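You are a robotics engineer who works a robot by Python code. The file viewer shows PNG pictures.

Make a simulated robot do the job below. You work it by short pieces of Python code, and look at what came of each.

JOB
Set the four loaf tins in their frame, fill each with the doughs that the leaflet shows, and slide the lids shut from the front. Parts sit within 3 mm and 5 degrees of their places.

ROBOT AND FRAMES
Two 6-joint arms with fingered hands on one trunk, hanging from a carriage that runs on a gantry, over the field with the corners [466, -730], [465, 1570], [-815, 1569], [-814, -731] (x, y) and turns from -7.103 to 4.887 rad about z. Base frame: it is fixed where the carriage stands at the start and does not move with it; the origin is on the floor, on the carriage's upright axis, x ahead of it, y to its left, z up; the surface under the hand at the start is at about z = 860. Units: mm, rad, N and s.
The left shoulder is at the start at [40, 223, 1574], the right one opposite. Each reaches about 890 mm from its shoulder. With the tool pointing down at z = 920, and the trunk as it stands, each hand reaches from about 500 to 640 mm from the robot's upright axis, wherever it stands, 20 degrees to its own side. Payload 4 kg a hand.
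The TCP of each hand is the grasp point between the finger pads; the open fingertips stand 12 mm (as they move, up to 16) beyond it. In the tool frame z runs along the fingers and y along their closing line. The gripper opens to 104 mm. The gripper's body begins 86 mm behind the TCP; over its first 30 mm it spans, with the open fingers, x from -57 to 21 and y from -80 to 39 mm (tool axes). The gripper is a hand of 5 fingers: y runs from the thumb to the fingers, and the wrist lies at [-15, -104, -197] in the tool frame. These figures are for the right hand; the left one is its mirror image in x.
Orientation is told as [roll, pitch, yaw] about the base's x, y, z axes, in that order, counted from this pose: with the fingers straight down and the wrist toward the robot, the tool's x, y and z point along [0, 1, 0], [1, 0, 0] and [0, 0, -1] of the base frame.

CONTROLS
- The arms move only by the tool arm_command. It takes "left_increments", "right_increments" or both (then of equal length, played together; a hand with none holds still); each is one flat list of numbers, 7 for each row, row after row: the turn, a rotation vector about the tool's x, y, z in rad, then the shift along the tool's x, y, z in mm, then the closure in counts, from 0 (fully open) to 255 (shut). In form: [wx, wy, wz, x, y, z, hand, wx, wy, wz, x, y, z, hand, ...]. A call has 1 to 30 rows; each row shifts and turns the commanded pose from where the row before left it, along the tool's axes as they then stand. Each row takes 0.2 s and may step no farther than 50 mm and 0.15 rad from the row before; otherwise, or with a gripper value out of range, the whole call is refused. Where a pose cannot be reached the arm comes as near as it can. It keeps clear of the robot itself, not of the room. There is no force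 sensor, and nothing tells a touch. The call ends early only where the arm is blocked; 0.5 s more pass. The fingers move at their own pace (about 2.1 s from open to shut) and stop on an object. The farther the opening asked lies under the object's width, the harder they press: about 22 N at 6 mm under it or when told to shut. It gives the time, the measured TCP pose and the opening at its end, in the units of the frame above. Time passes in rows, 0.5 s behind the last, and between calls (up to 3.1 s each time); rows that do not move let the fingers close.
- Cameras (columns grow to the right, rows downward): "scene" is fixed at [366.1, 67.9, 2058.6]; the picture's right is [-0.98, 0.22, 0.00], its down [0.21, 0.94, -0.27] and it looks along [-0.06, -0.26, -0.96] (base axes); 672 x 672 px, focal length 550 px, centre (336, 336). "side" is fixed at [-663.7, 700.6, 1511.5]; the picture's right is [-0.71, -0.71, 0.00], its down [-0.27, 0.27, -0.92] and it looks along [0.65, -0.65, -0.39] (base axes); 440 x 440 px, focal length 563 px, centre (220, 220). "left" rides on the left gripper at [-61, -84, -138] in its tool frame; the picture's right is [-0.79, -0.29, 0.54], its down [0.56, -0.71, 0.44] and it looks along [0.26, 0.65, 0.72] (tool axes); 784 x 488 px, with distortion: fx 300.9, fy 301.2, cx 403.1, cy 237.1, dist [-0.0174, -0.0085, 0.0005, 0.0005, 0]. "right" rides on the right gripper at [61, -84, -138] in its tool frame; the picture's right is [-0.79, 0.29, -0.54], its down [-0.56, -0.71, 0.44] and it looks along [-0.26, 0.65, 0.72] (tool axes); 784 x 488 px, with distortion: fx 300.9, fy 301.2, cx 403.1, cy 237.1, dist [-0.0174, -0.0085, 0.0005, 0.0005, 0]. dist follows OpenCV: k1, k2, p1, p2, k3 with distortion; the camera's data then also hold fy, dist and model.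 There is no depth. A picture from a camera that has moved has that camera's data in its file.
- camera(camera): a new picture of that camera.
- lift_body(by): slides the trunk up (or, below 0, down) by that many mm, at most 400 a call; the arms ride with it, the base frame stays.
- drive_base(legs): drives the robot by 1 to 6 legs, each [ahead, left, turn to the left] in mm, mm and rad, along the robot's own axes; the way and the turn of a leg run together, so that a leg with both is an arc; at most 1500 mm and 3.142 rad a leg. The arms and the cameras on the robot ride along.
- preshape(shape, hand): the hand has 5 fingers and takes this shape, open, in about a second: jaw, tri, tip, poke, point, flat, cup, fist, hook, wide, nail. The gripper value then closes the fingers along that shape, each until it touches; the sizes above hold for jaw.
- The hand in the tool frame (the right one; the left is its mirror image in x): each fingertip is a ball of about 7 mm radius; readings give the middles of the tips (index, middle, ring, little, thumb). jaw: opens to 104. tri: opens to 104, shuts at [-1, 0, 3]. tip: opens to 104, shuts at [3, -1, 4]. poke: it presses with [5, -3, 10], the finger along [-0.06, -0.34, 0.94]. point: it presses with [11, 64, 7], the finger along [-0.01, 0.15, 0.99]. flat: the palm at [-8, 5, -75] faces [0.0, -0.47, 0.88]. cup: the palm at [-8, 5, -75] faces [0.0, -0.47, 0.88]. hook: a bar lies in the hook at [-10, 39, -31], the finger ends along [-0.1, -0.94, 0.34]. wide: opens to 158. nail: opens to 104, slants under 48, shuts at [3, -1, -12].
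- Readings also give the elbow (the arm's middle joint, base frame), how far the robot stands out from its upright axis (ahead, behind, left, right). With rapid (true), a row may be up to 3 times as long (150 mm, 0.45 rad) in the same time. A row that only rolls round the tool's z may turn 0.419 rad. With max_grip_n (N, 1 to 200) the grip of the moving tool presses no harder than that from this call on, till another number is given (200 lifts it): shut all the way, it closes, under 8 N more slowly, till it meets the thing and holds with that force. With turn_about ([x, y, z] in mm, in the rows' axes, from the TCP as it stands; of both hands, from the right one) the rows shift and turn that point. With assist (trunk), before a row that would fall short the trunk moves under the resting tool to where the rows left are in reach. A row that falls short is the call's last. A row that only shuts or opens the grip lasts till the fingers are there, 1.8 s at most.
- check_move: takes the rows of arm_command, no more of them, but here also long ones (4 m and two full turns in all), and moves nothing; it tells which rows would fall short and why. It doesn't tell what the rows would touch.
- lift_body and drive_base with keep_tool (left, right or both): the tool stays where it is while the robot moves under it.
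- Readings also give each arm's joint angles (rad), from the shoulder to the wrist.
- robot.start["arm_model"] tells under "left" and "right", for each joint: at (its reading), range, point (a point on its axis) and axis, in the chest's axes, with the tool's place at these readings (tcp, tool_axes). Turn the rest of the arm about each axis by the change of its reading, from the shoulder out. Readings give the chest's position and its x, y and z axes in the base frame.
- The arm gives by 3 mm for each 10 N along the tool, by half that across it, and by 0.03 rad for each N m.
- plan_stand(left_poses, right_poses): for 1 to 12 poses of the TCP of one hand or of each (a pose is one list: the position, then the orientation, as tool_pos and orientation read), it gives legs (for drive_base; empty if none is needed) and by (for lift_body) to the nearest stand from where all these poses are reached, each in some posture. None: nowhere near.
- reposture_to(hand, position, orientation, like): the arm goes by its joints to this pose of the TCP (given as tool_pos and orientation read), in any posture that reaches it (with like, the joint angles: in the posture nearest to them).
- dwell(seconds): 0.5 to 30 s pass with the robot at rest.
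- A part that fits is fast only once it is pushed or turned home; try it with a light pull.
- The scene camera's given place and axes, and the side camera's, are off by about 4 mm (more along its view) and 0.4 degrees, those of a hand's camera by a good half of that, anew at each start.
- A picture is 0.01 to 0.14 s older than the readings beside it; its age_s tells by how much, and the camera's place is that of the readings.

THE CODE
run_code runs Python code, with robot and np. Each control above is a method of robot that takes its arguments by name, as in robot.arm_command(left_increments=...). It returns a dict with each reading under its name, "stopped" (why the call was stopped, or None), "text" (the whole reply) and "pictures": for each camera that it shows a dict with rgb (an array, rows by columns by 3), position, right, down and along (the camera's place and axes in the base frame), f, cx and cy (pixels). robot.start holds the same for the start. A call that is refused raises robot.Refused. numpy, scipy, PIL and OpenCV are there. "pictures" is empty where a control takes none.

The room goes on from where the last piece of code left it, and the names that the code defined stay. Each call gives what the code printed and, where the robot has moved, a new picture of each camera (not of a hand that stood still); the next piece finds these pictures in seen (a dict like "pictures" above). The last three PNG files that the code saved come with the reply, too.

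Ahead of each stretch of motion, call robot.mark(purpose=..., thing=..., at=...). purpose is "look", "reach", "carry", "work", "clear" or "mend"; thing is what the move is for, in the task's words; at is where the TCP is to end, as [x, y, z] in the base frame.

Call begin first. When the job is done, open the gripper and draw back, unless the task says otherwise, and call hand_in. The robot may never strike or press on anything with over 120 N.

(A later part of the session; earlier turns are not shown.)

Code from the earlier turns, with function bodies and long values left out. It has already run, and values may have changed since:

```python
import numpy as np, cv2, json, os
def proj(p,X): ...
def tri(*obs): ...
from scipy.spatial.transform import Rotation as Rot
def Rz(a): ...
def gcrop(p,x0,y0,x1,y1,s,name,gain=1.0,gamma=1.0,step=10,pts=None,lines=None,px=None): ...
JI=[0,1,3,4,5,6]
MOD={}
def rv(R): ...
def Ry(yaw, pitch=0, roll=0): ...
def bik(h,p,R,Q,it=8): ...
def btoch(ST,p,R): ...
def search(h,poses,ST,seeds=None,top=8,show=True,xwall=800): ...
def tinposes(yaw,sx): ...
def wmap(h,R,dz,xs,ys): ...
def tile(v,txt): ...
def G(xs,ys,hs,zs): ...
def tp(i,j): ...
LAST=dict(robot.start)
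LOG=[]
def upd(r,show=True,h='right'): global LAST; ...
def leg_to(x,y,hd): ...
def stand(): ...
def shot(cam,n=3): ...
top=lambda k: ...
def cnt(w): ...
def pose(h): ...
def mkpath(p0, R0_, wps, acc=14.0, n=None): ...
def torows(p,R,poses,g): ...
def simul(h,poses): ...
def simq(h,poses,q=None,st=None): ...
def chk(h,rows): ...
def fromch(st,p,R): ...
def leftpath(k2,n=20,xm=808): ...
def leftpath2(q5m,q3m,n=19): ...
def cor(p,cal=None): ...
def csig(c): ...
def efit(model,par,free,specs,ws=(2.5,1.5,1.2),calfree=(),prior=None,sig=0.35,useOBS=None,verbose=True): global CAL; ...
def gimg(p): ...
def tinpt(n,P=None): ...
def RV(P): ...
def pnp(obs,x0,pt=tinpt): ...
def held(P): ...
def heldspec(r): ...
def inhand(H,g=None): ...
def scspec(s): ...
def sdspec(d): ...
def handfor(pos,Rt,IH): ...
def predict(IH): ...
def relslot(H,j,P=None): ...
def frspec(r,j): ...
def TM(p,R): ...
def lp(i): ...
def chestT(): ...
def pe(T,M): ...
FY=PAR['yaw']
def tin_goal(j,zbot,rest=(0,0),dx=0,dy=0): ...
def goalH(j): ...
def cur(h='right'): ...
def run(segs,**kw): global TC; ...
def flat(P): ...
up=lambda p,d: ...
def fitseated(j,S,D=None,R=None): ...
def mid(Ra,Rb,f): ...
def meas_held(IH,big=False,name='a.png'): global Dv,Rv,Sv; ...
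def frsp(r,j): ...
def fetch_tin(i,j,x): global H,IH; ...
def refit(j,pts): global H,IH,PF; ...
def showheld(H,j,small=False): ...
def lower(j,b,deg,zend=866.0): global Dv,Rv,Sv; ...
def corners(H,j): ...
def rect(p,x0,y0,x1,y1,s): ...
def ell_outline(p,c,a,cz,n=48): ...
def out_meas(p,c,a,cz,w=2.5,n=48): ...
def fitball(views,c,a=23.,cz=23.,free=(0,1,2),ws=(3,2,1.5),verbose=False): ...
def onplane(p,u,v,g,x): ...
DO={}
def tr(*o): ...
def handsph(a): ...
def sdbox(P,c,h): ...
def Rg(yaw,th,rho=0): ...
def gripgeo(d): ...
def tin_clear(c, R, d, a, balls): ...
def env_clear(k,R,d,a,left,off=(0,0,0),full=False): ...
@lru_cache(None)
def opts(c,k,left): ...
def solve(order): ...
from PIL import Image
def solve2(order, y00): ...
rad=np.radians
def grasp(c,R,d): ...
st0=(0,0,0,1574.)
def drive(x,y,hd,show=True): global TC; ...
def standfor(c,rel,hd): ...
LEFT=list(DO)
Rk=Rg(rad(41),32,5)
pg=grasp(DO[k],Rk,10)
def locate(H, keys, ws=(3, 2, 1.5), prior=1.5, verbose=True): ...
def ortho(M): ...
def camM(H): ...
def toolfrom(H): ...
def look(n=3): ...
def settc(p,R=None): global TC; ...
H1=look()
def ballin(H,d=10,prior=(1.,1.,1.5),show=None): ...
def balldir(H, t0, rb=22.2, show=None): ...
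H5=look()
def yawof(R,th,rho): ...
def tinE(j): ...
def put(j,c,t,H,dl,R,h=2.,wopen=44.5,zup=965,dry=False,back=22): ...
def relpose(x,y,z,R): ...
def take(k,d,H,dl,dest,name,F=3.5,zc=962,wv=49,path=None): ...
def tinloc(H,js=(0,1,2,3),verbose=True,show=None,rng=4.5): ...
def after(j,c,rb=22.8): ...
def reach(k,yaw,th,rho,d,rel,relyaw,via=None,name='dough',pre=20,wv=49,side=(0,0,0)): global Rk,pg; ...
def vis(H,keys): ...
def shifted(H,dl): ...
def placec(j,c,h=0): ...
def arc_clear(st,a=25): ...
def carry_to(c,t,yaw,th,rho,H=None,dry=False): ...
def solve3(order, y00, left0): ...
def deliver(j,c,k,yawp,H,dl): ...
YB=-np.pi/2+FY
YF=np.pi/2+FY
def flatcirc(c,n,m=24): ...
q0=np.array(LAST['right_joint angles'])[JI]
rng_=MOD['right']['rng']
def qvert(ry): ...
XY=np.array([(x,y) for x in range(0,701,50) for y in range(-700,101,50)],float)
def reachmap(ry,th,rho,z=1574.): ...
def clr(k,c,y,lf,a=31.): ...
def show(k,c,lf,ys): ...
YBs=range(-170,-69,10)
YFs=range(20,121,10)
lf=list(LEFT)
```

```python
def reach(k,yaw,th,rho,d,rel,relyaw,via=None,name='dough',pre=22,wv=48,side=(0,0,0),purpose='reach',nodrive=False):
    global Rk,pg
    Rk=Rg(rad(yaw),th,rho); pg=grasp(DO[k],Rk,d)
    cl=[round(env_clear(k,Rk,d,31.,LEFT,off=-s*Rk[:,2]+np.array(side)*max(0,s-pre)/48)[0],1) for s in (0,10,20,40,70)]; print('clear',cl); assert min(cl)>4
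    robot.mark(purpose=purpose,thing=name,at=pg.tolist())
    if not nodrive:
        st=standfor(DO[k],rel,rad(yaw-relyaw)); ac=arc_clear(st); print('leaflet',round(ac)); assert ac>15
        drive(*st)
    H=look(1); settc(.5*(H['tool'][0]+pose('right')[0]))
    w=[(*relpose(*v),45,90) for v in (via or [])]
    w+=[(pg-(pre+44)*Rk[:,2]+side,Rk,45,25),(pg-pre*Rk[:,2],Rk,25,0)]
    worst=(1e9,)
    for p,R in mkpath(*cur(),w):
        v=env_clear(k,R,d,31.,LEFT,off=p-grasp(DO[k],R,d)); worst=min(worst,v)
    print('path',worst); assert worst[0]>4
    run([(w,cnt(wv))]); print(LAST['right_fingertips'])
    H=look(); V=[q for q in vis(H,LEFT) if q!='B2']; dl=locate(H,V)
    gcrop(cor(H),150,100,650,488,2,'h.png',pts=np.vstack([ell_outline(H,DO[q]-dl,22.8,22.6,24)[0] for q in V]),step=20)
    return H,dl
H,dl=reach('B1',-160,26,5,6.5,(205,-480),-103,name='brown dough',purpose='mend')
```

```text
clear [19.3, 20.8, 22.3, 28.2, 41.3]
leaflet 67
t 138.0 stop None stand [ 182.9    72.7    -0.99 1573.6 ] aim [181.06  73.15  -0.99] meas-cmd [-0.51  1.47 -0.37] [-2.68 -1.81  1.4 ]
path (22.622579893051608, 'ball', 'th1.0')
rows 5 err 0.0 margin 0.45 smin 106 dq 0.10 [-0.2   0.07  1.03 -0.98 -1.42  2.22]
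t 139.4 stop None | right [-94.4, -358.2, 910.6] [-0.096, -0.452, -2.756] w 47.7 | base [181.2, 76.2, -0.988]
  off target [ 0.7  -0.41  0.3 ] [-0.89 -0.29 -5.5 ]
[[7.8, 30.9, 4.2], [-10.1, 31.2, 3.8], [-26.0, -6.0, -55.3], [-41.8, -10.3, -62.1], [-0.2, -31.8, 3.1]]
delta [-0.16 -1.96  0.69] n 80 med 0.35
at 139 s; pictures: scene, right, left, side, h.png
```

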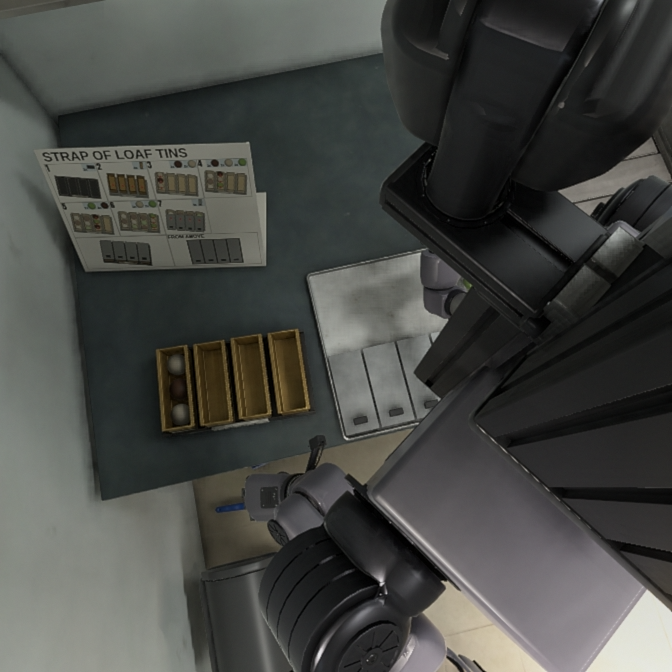

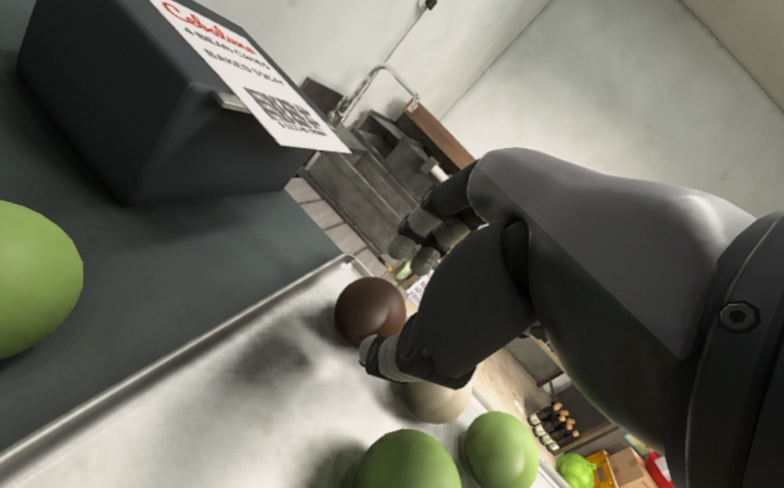

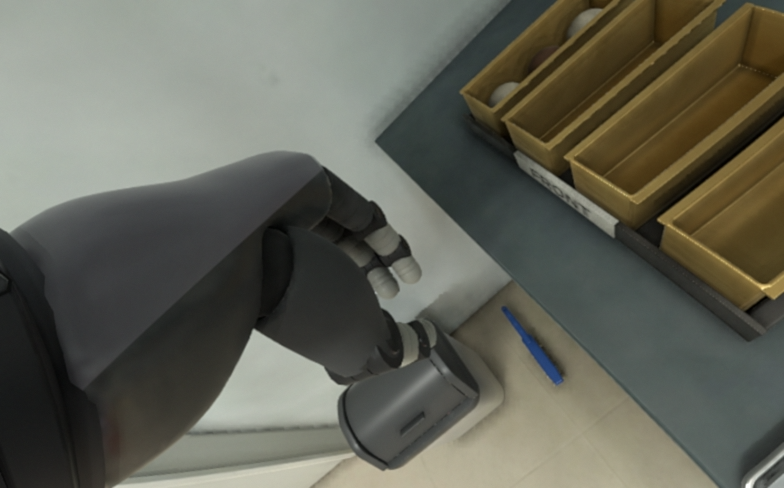

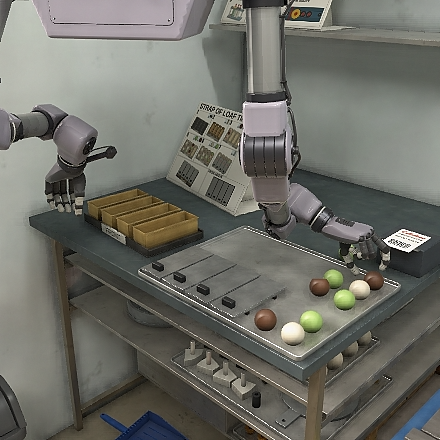

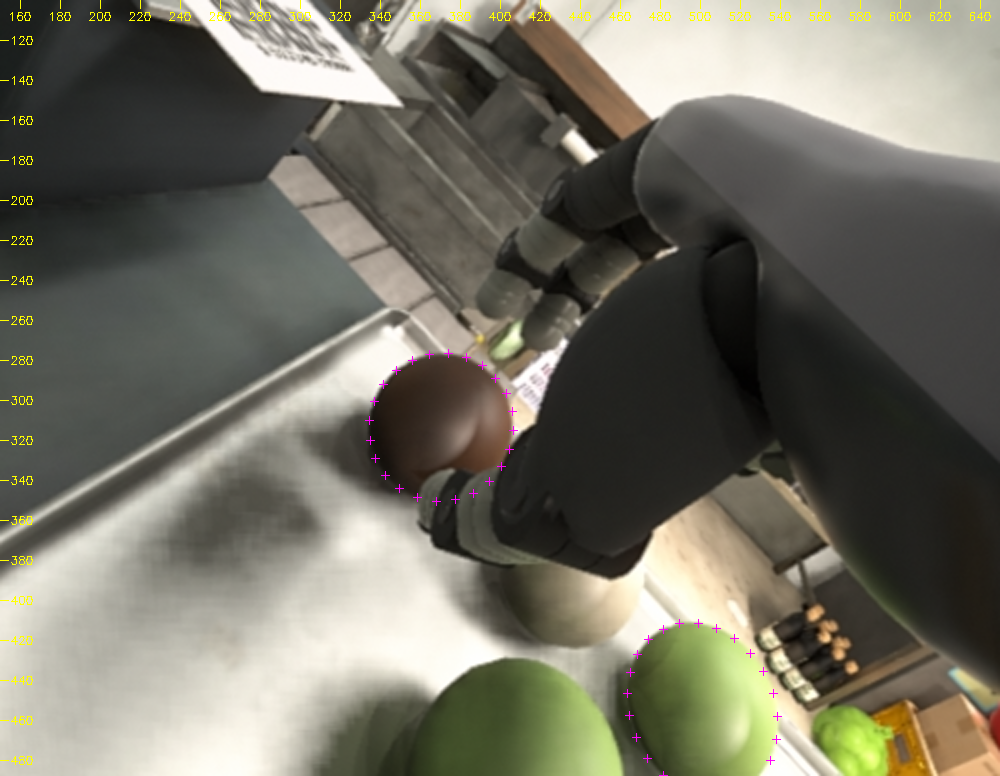

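```python
def gripgeo(d):
    af=np.sqrt(29.**2-81-d*d); at=np.sqrt(29.**2-d*d); return (af+at)/2,np.array([-.8,(at-af)/2,3.5+d])
FG=4.5
def take(k,d,H,dl,dest,name,Rtop=None,F=FG,zc=962,wv=48,path=None,purpose='carry'):
    pg=grasp(DO[k],Rk,d)
    settc(H['tool'][0]+dl,H['tool'][1]@Rot.from_rotvec(.5*rv(H['tool'][1].T@cur()[1])).as_matrix())
    run([([(pg,Rk,14,0)],cnt(wv)),(1,cnt(wv)),(1,255)],max_grip_n=F); print(LAST['right_fingertips'])
    Ha=look(2); ta=balldir(Ha,gripgeo(d)[1]); a=np.array(LAST['right_fingertips']); assert a[0,1]-a[4,1]>40
    robot.mark(purpose=purpose,thing=name,at=np.array(dest).tolist())
    Rt=Rk if Rtop is None else Rtop; top=grasp([DO[k][0],DO[k][1],zc],Rt,d)
    run([(path or [(up(pg,8),Rk,8,0),(top,Rt,30,0)],255)],max_grip_n=F); print(LAST['right_fingertips'])
    Hb=look(2); tb=balldir(Hb,gripgeo(d)[1])
    Image.fromarray(np.hstack([gcrop(cor(h_),320,230,450,360,5,None,gain=1.3) for h_ in (Ha,Hb)])).save('h.png')
    LEFT.remove(k); return Hb,tb
def aimc(j,c):
    return placec(j,c,5) if c=='M' else placec(j,c,3.5)+Rz(FY)@[0,2 if c=='B' else -2,0]
RBk=Rg(YB,33,5); RF=Rg(YF,33,5)
Hb,tb=take('B1',6.5,H,dl,grasp(aimc(1,'B'),RBk,6.5),'brown dough',Rtop=Rg(rad(-151),33,5))
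```

```text
rows 5 err 0.0 margin 0.48 smin 94 dq 0.05 [-0.16  0.08  0.91 -0.98 -1.36  2.29]
t 141.5 stop None | right [-103.0, -356.7, 890.4] [-0.097, -0.451, -2.748] w 36.0 | base [181.2, 76.2, -0.988]
  off target [ 1.58  3.23 -0.16] [ 0.33 -0.87  2.06]
[[8.0, 26.2, 3.9], [-10.8, 24.8, 5.1], [-26.3, -7.0, -60.1], [-42.0, -9.5, -65.7], [-0.4, -24.7, 3.1]]
ball in tool [ 1.25  0.93 10.75] r 21.49 n 61 med 0.72
rows 5 err 0.0 margin 0.48 smin 99 dq 0.12 [-0.36  0.08  1.28 -1.15 -1.42  2.11]
t 142.9 stop None | right [-101.6, -355.0, 969.5] [-0.097, -0.574, -2.581] w 31.7 | base [181.2, 76.2, -0.988]
  off target [ 2.23  3.57 -0.39] [-5.21 -2.67  1.68]
[[7.6, 23.8, 4.7], [-9.4, 22.6, 3.6], [-26.1, -4.8, -63.4], [-42.1, -8.1, -67.9], [-1.4, -24.8, 3.5]]
ball in tool [ 0.31  0.05 10.85] r 21.45 n 55 med 0.57
at 143 s; pictures: scene, right, side, h.png
```

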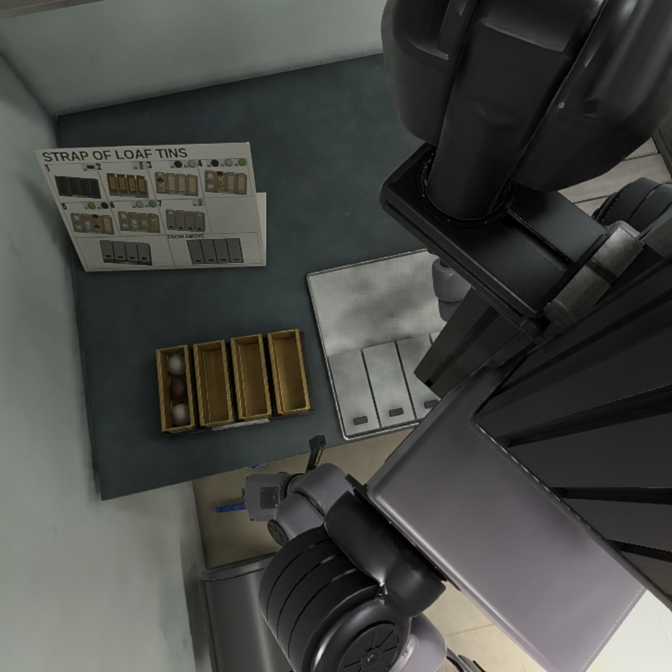

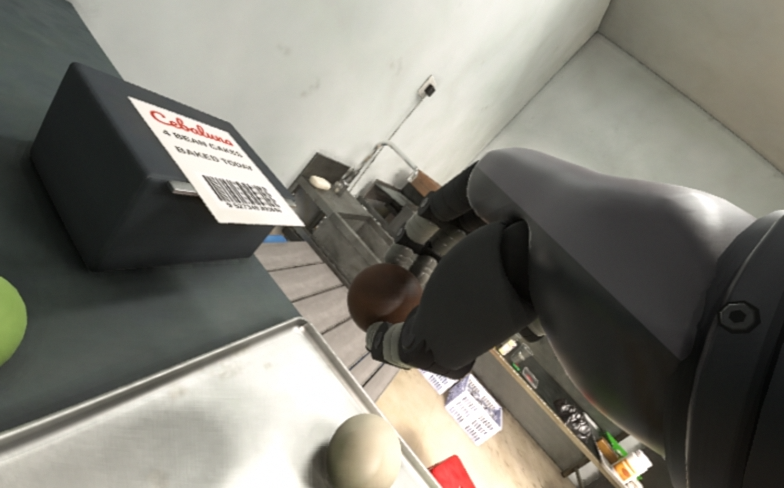

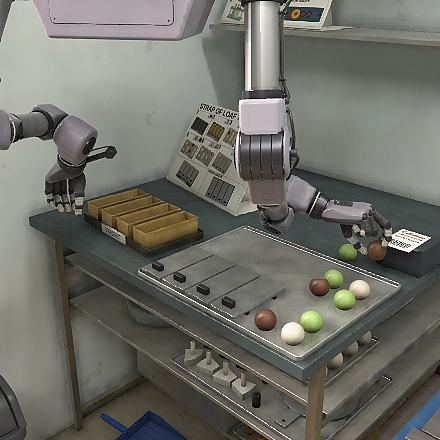

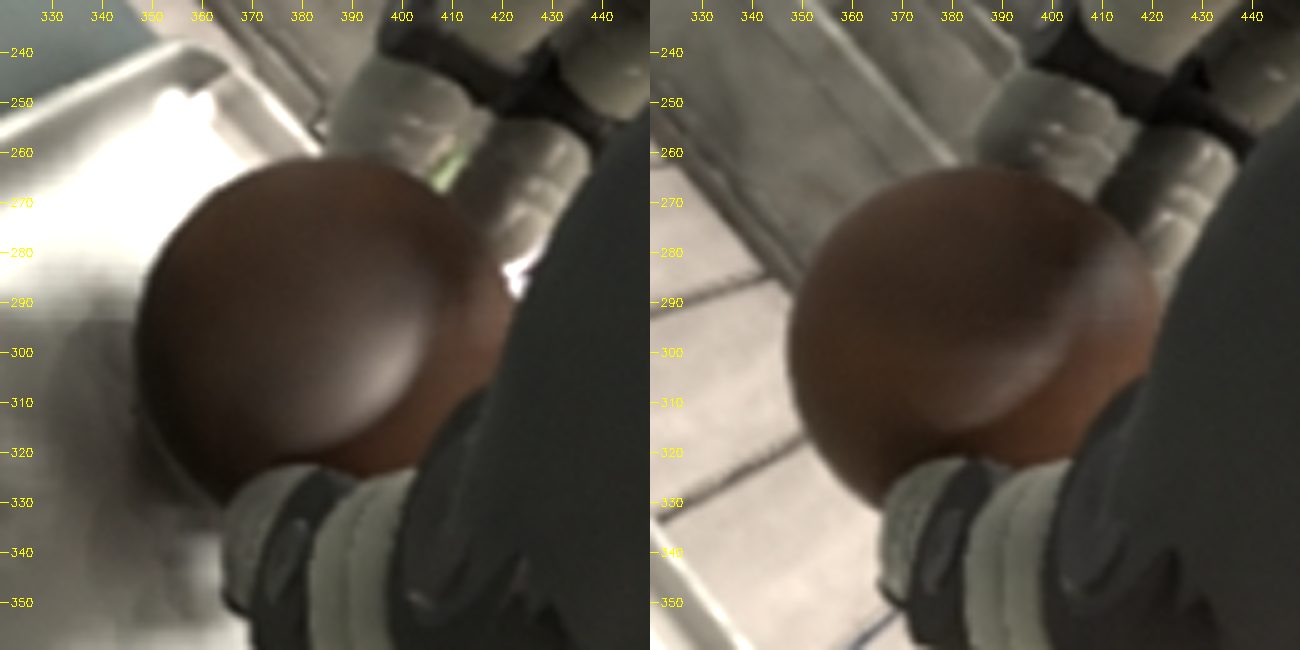

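```python
D=shot('side',6); p,R=Hb['tool']; dl=np.array([-.2,-1.5,.5])
c=p+dl+R@tb; x=fitball([shifted(Hb,dl),D],c,21.8,22.4,verbose=True); print('in tool',R.T@(x[:3]-p-dl))
u,v=proj(cor(D),c)[0].astype(int); gcrop(cor(D),u-30,v-35,u+30,v+20,10,'d.png',pts=np.vstack([ell_outline(D,c,22.8,22.6,24)[0],Hb['tips']+dl]))
def over(j,c,tb,Hb,yawp):
    th,rho,d=(0,0,8.5) if c=='M' else (33,5,6.5)
    carry_to(aimc(j,c),tb,yawp,th,rho,Hb); print(LAST['right_fingertips']); a=np.array(LAST['right_fingertips']); assert a[0,1]-a[4,1]>38,'lost'
    H=look(); t=balldir(H,gripgeo(d)[1]); dl=tinloc(H,rng=5); print('reading-picture',pose('right')[0]-H['tool'][0])
    assert np.linalg.norm(t-tb)<2 and abs(dl).max()<4.8
    return H,t,dl
H,t,dl=over(1,'B',tb,Hb,YB)
```

```text
[-109.1  -358.75  961.54   21.8    22.4 ] n 86 med 0.89
in tool [-0.39  0.06 12.06]
to [367.82 229.81   0.  ] leaflet clearance 63
t 146.4 stop None stand [ 366.4  227.1    0.  1573.3] aim [367.82 229.81   0.  ] meas-cmd [-1.37  3.31 -0.89] [-1.59 -4.97 -0.42]
[[5.6, 3.7, 3.2], [-10.0, 1.8, 3.4], [-26.1, -7.2, -60.2], [-41.4, -8.9, -66.1], [-0.2, -5.0, 2.9]]
Traceback (most recent call last):
  File "code116", line 11, in <module>
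    H,t,dl=over(1,'B',tb,Hb,YB)
           ~~~~^^^^^^^^^^^^^^^^
  File "code116", line 7, in over
    carry_to(aimc(j,c),tb,yawp,th,rho,Hb); print(LAST['right_fingertips']); a=np.array(LAST['right_fingertips']); assert a[0,1]-a[4,1]>38,'lost'
                                                                                                                         ^^^^^^^^^^^^^^^^
AssertionError: lost
at 146 s; pictures: scene, right, left, side, d.png
```

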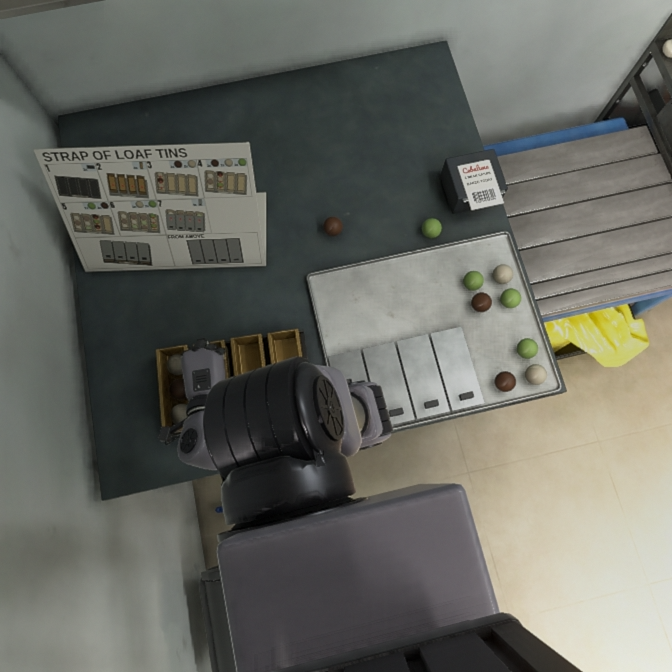

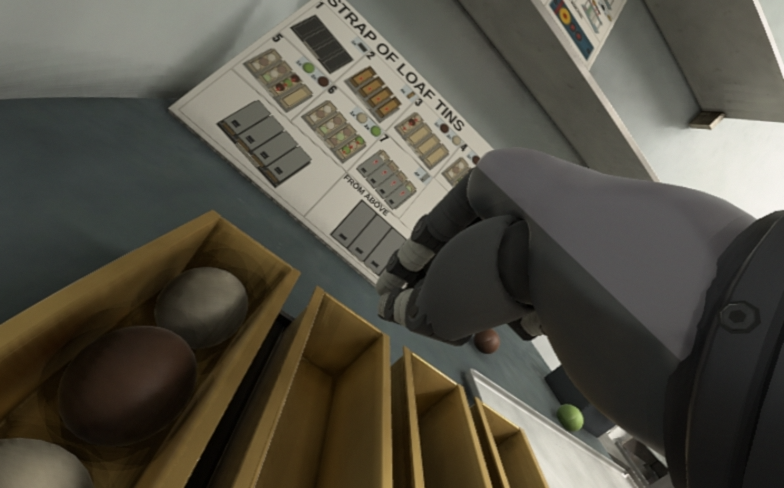

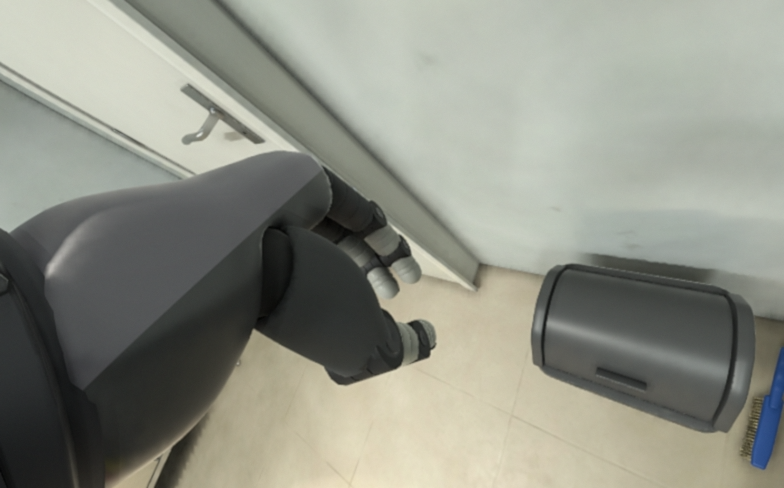

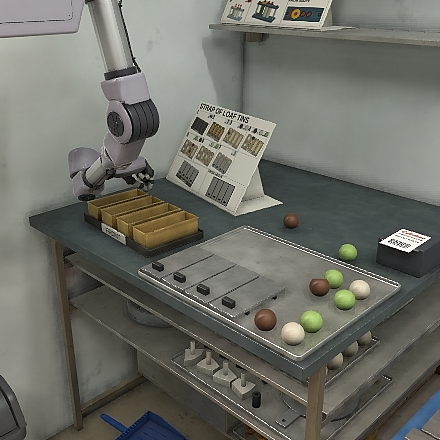

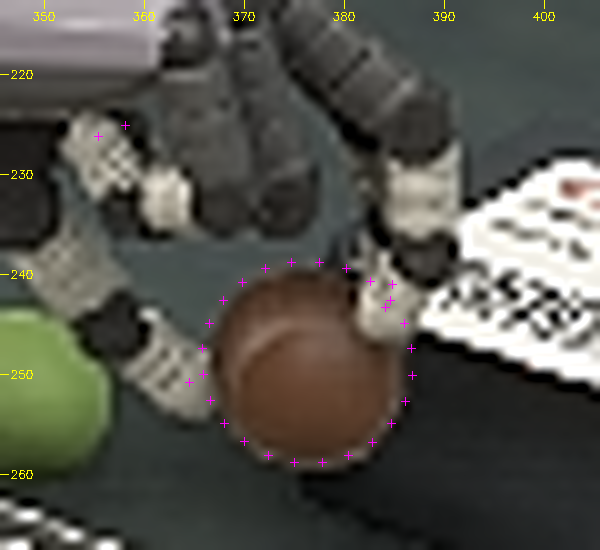

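```python
print(LOG[-1]['text'])
for l in LOG[-32:]:
    a=np.array(l['right_fingertips']); print(l['clock'],l['stopped'],l['right_gripper_width'],a[0],a[1],a[4],a[2,2],a[3,2], len(l['text']))
S=shot('scene',8); D=shot('side',8); H=look(4)
c,e=tri((cor(S),332,226),(cor(D),291,221),(cor(H),486,341)); print(c,e)
x=fitball([S,D],c,22.8,22.6,verbose=True)
ims=[]
for p,s_,w in ((D,20,14),(S,20,14),(H,14,20)):
    u,v=proj(cor(p),x[:3])[0].astype(int); ims.append(gcrop(cor(p),u-w,v-w,u+w,v+w,s_,None,gain=1.8,pts=ell_outline(p,x[:3],22.8,22.8,24)[0]))
Image.fromarray(np.hstack(ims)).save('d.png')
```

```text
clock: 146.4
left_tool_pos: [554.4, 464.0, 1005.7]
left_orientation: [0.007, 0.033, 0.806]
left_gripper_width: 21.7
left_shape: jaw
left_fingertips: [[-6.7, 17.2, 4.4], [9.3, 17.6, 4.2], [26.6, 19.7, 0.4], [46.6, 20.1, -11.9], [-0.4, -18.8, 3.4]]
left_joint angles: [-0.799, 0.031, 0.0, 2.222, 2.651, 1.04, -2.143]
left_elbow: [177.2, 460.8, 1314.8]
right_tool_pos: [570.5, -244.7, 968.8]
right_orientation: [-0.098, -0.575, -1.588]
right_gripper_width: 0.1
right_shape: tri
right_fingertips: [[5.6, 3.7, 3.2], [-10.0, 1.8, 3.4], [-26.1, -7.2, -60.2], [-41.4, -8.9, -66.1], [-0.2, -5.0, 2.9]]
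right_joint angles: [-0.358, 0.073, 0.0, 1.281, -1.159, -1.422, 2.121]
right_elbow: [313.5, -21.8, 1243.5]
trunk travel left (down, up): [-747.0, 53.0]
robot x, y, heading: [366.8, 230.1, 0.006]
stands out: [300.0, 250.0, 303.0, 497.0]
chest position: [366.4, 227.1, 1573.3]
chest axes: [[1.0, 0.0043, 0.0], [-0.0043, 1.0, 0.0], [0.0, 0.0, 1.0]]
70.0 None 35.2 [ 8.2 24.8  3.8] [-10.2  23.4   4.4] [ -0.3 -23.6   2.7] -62.2 -66.8 1011
70.9 None 28.1 [ 7.4 23.   3.9] [-10.1  22.1   4. ] [  0.2 -22.1   3.3] -63.1 -69.2 1012
72.9 None 29.4 [ 7.7 21.9  3.8] [-9.9 20.6  4.1] [  0.2 -22.1   3.3] -63.1 -69.2 946
73.6 None 25.8 [ 7.7 21.9  3.8] [-9.9 20.6  4.1] [  0.2 -22.1   3.3] -62.0 -67.1 1011
74.9 None 25.9 [ 7.7 21.9  3.8] [-9.9 20.6  4.1] [  0.2 -22.1   3.3] -61.2 -67.1 1009
78.2 None 26.9 [ 7.7 21.9  3.8] [-9.9 20.6  4.1] [  0.2 -22.1   3.3] -61.2 -67.1 949
81.5 None 44.1 [ 8.  29.3  4.4] [-9.7 28.6  4.3] [  0.2 -30.1   3.1] -56.6 -61.7 1023
82.9 None 44.1 [ 8.  29.3  4.4] [-9.7 28.6  4.3] [  0.2 -30.1   3.1] -56.6 -61.7 1006
85.5 None 44.1 [ 8.  29.3  4.4] [-9.7 28.6  4.3] [  0.2 -30.1   3.1] -56.6 -61.7 951
92.2 None 47.3 [ 6.9 31.5  4.3] [-9.7 30.5  4. ] [ -0.5 -32.1   2.9] -56.6 -61.7 1012
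94.2 None 34.9 [ 8.1 27.4  3.7] [-9.9 24.   3.7] [  0.6 -25.1   3. ] -56.6 -61.7 1010
95.6 None 33.6 [ 7.5 25.5  3.6] [-10.8  22.7   4.4] [  0.2 -22.    3.4] -61.8 -67.1 1017
98.2 None 33.1 [ 8.2 24.6  3.5] [-10.8  22.7   4.4] [  0.2 -22.    3.4] -61.8 -67.1 956
101.0 None 42.7 [ 8.1 29.   3.9] [-10.5  27.7   4. ] [ -0.7 -28.4   2.8] -61.0 -65.8 1022
103.2 None 44.5 [ 8.1 29.   3.9] [-9.6 29.2  3.9] [  0.  -30.    3.1] -56.0 -62.2 1025
106.5 None 44.5 [ 8.1 29.   3.9] [-9.6 29.2  3.9] [  0.  -30.    3.1] -56.0 -62.2 947
109.6 None 48.9 [ 7.5 31.6  4.6] [-10.1  31.7   3.7] [  0.1 -31.8   3.1] -56.0 -62.2 1021
111.7 None 34.3 [ 7.1 21.7  4.6] [-10.4  23.1   3. ] [ -1.1 -26.8   2.7] -56.0 -62.2 1017
114.1 None 30.3 [ 6.7 21.5  2.9] [-10.   20.8   3.7] [ -0.1 -23.9   2.9] -63.1 -67.3 1022
117.5 None 26.9 [ 6.5 19.8  3.7] [-10.   20.8   3.7] [ -1.3 -22.3   3.2] -63.1 -67.3 940
120.4 None 41.2 [ 8.1 28.   3.4] [-10.1  26.9   4. ] [  0.1 -29.2   2.9] -56.5 -61.7 1006
122.0 None 41.4 [ 8.1 28.   3.4] [-9.7 28.5  3.9] [  0.1 -29.2   2.9] -56.5 -61.7 1005
125.9 None 41.4 [ 8.1 28.   3.4] [-9.7 28.5  3.9] [  0.1 -29.2   2.9] -56.5 -61.7 963
128.0 None 47.4 [ 7.8 31.3  3.7] [-9.7 32.   3.5] [  0.  -32.1   3.1] -54.9 -61.7 1014
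129.9 None 36.1 [ 8.3 24.5  3.9] [-10.5  23.8   3.5] [  0.2 -25.3   3.8] -57.9 -63.2 1013
131.4 None 32.9 [ 7.9 22.8  3.6] [-9.7 22.4  2.2] [  0.5 -23.9   2.4] -61.2 -66.8 1019
134.9 None 0.1 [6.1 5.7 4.9] [-10.    1.7   4. ] [-0.4 -5.   2.7] -61.2 -66.8 951
138.0 None 0.1 [6.1 5.7 4.9] [-10.    1.7   4. ] [-0.4 -5.   2.7] -61.2 -66.8 954
139.4 None 47.7 [ 7.8 30.9  4.2] [-10.1  31.2   3.8] [ -0.2 -31.8   3.1] -55.3 -62.1 1021
141.5 None 36.0 [ 8.  26.2  3.9] [-10.8  24.8   5.1] [ -0.4 -24.7   3.1] -60.1 -65.7 1019
142.9 None 31.7 [ 7.6 23.8  4.7] [-9.4 22.6  3.6] [ -1.4 -24.8   3.5] -63.4 -67.9 1018
146.4 None 0.1 [5.6 3.7 3.2] [-10.    1.8   3.4] [-0.2 -5.   2.9] -60.2 -66.1 938
[ 242.92 -505.27  880.84] [1.2, 0.5, 1.0]
[ 243.7  -505.03  881.56   22.8    22.6 ] n 96 med 0.7
at 146 s; pictures: d.png
```

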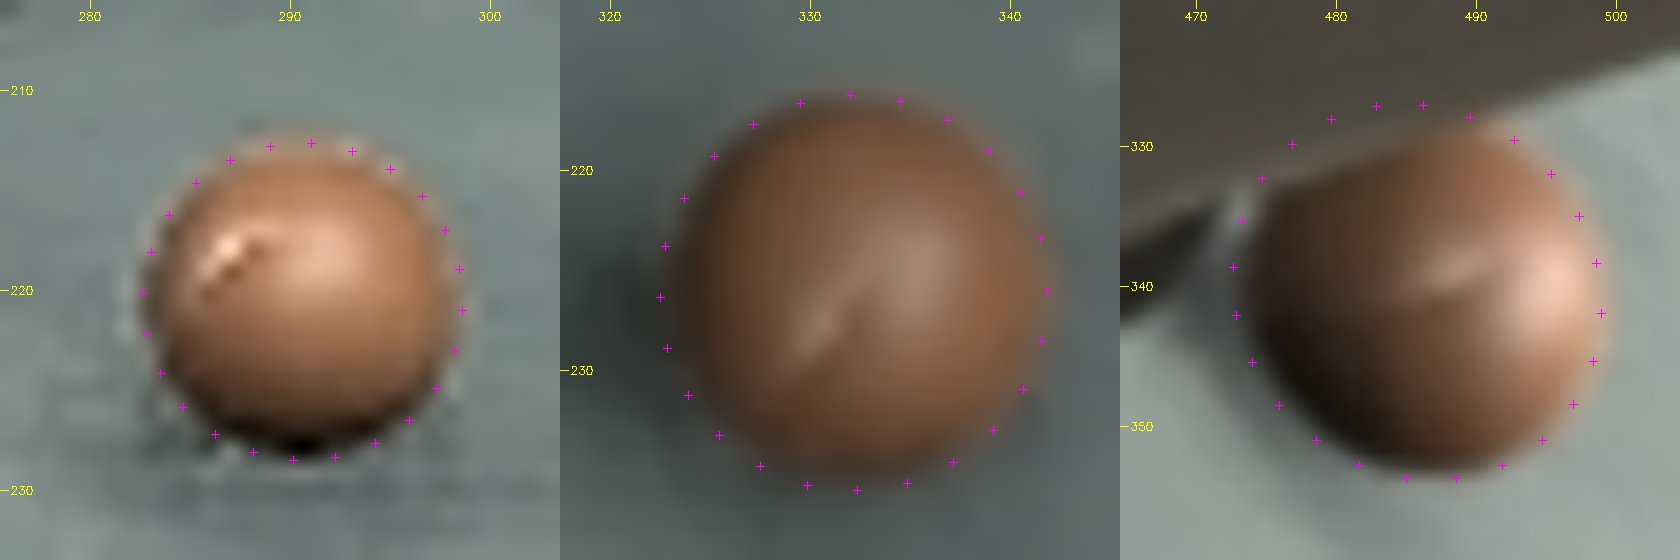

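```python
DO['B1']=x[:3].copy(); LEFT.append('B1')
ims=[]
for p,c_ in ((D,DO['B2']),(D,DO['G3']),(D,DO['B3'])):
    u,v=proj(cor(p),c_)[0].round().astype(int); ims.append(gcrop(cor(p),u-15,v-15,u+15,v+15,17,None,gain=1.3,pts=ell_outline(p,c_,22.8,22.8,24)[0]))
Image.fromarray(np.hstack(ims)).save('d.png')
gcrop(cor(H1),160,130,520,460,4,'h.png',gain=1.0,pts=np.vstack([ell_outline(H1,DO[q]-[-.35,1.69,0],22.8,22.8,36)[0] for q in ('G3','W4','B3')]))
gcrop(cor(H5),80,230,440,488,4,'h2.png')
```

```text
at 146 s; pictures: d.png, h.png, h2.png
```

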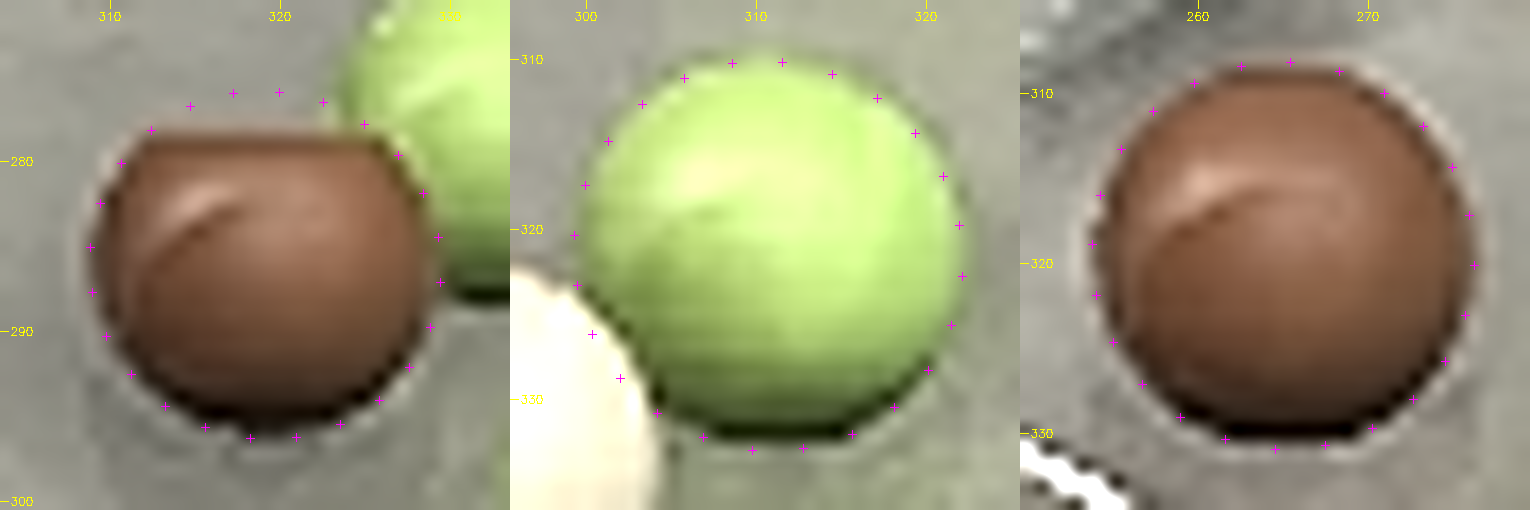

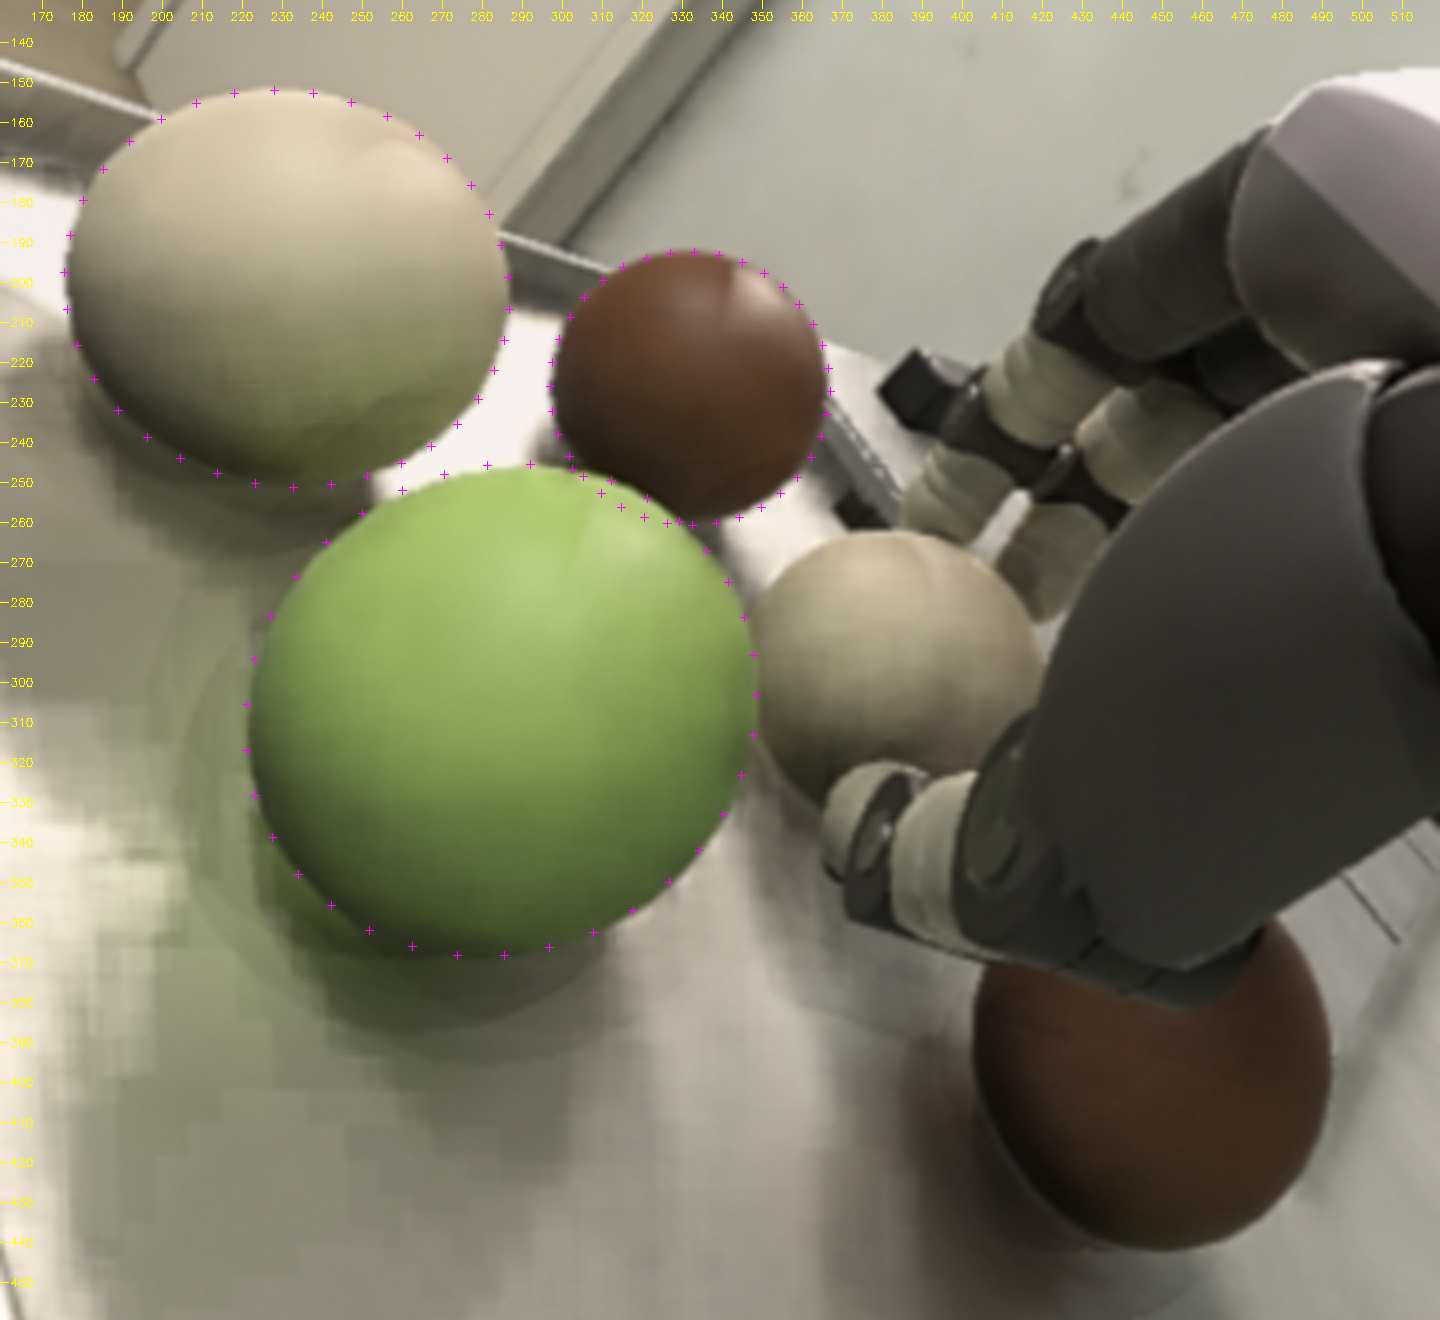

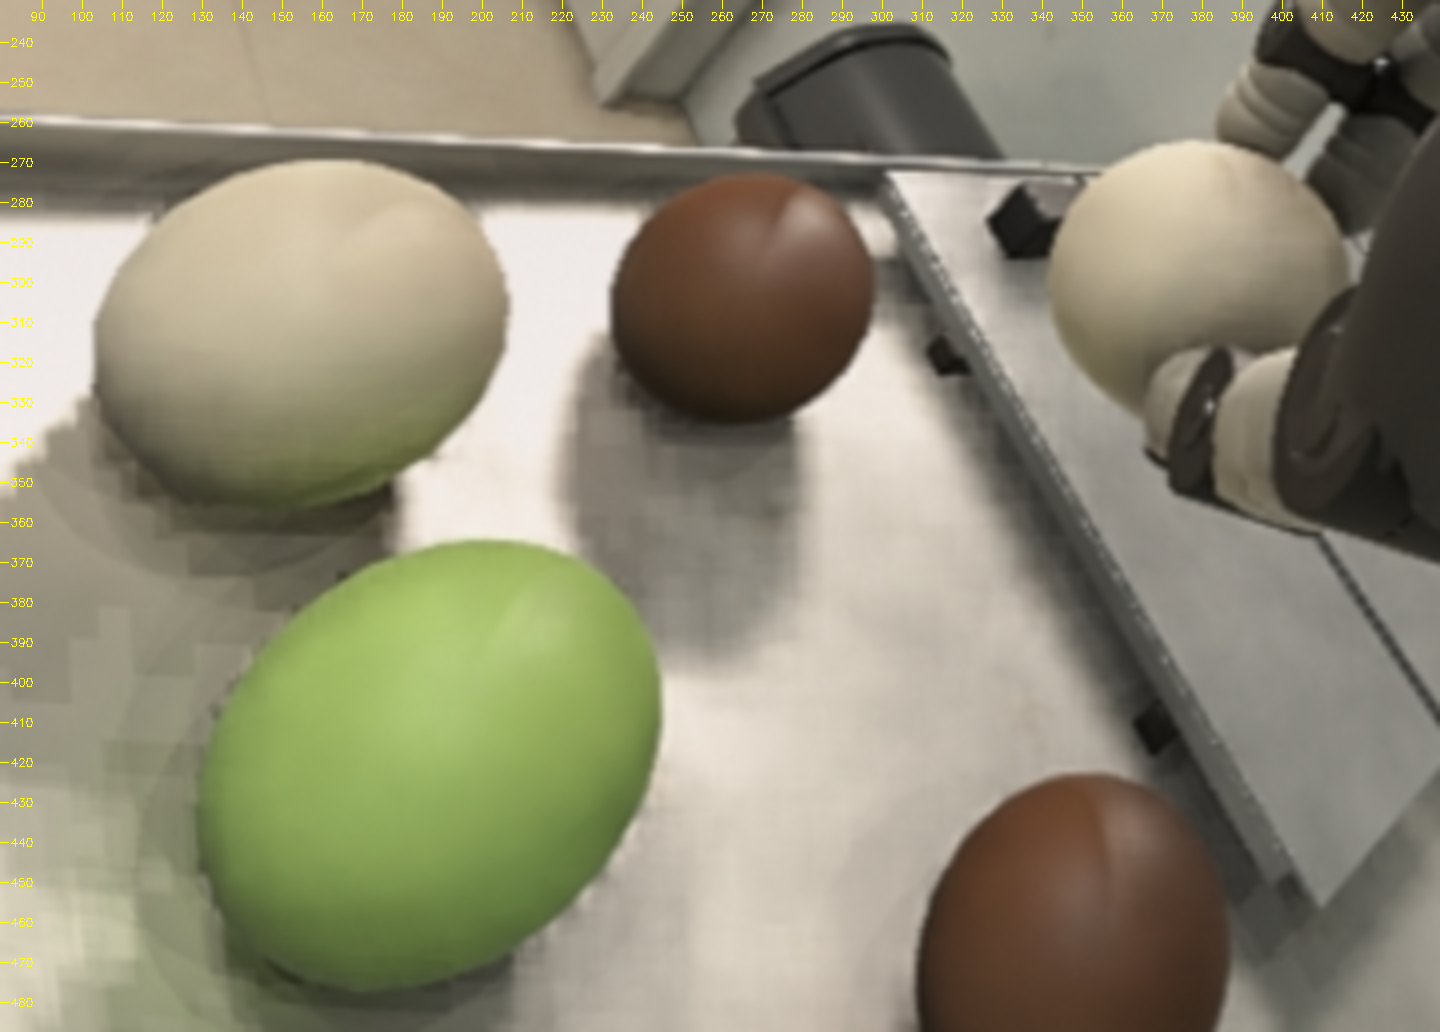

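```python
S=shot('scene',24); D=shot('side',24); H=look(16)
def cc(p,c_,w,s_,gain=1.8): 
    u,v=proj(cor(p),c_)[0].round().astype(int); return gcrop(cor(p),u-w,v-w,u+w,v+w,s_,None,gain=gain,step=0)
r1=np.hstack([cc(S,DO['B1'],13,15,2.2),cc(S,DO['B3'],13,15),cc(S,DO['B2'],13,15),cc(S,DO['G0'],13,15,1.4)])
r2=np.hstack([cc(D,DO['B1'],13,15,1.6),cc(D,DO['B3'],13,15,1.4),cc(D,DO['B2'],13,15,1.4),cc(D,DO['G0'],13,15,1.1)])
Image.fromarray(np.vstack([r1,r2])).save('d.png')
Image.fromarray(np.hstack([cc(H,DO['B1'],20,15,2.2),cc(H,DO['G0'],20,15,1.5)])).save('h.png')
for p in (S,D,H):
    v=DO['B1']-cor(p)['position']; print(p['cam'],v/np.linalg.norm(v))
```

```text
scene [-0.09 -0.44 -0.9 ]
side [ 0.55 -0.74 -0.39]
right [-0.68 -0.68 -0.26]
at 146 s; pictures: d.png, h.png
```

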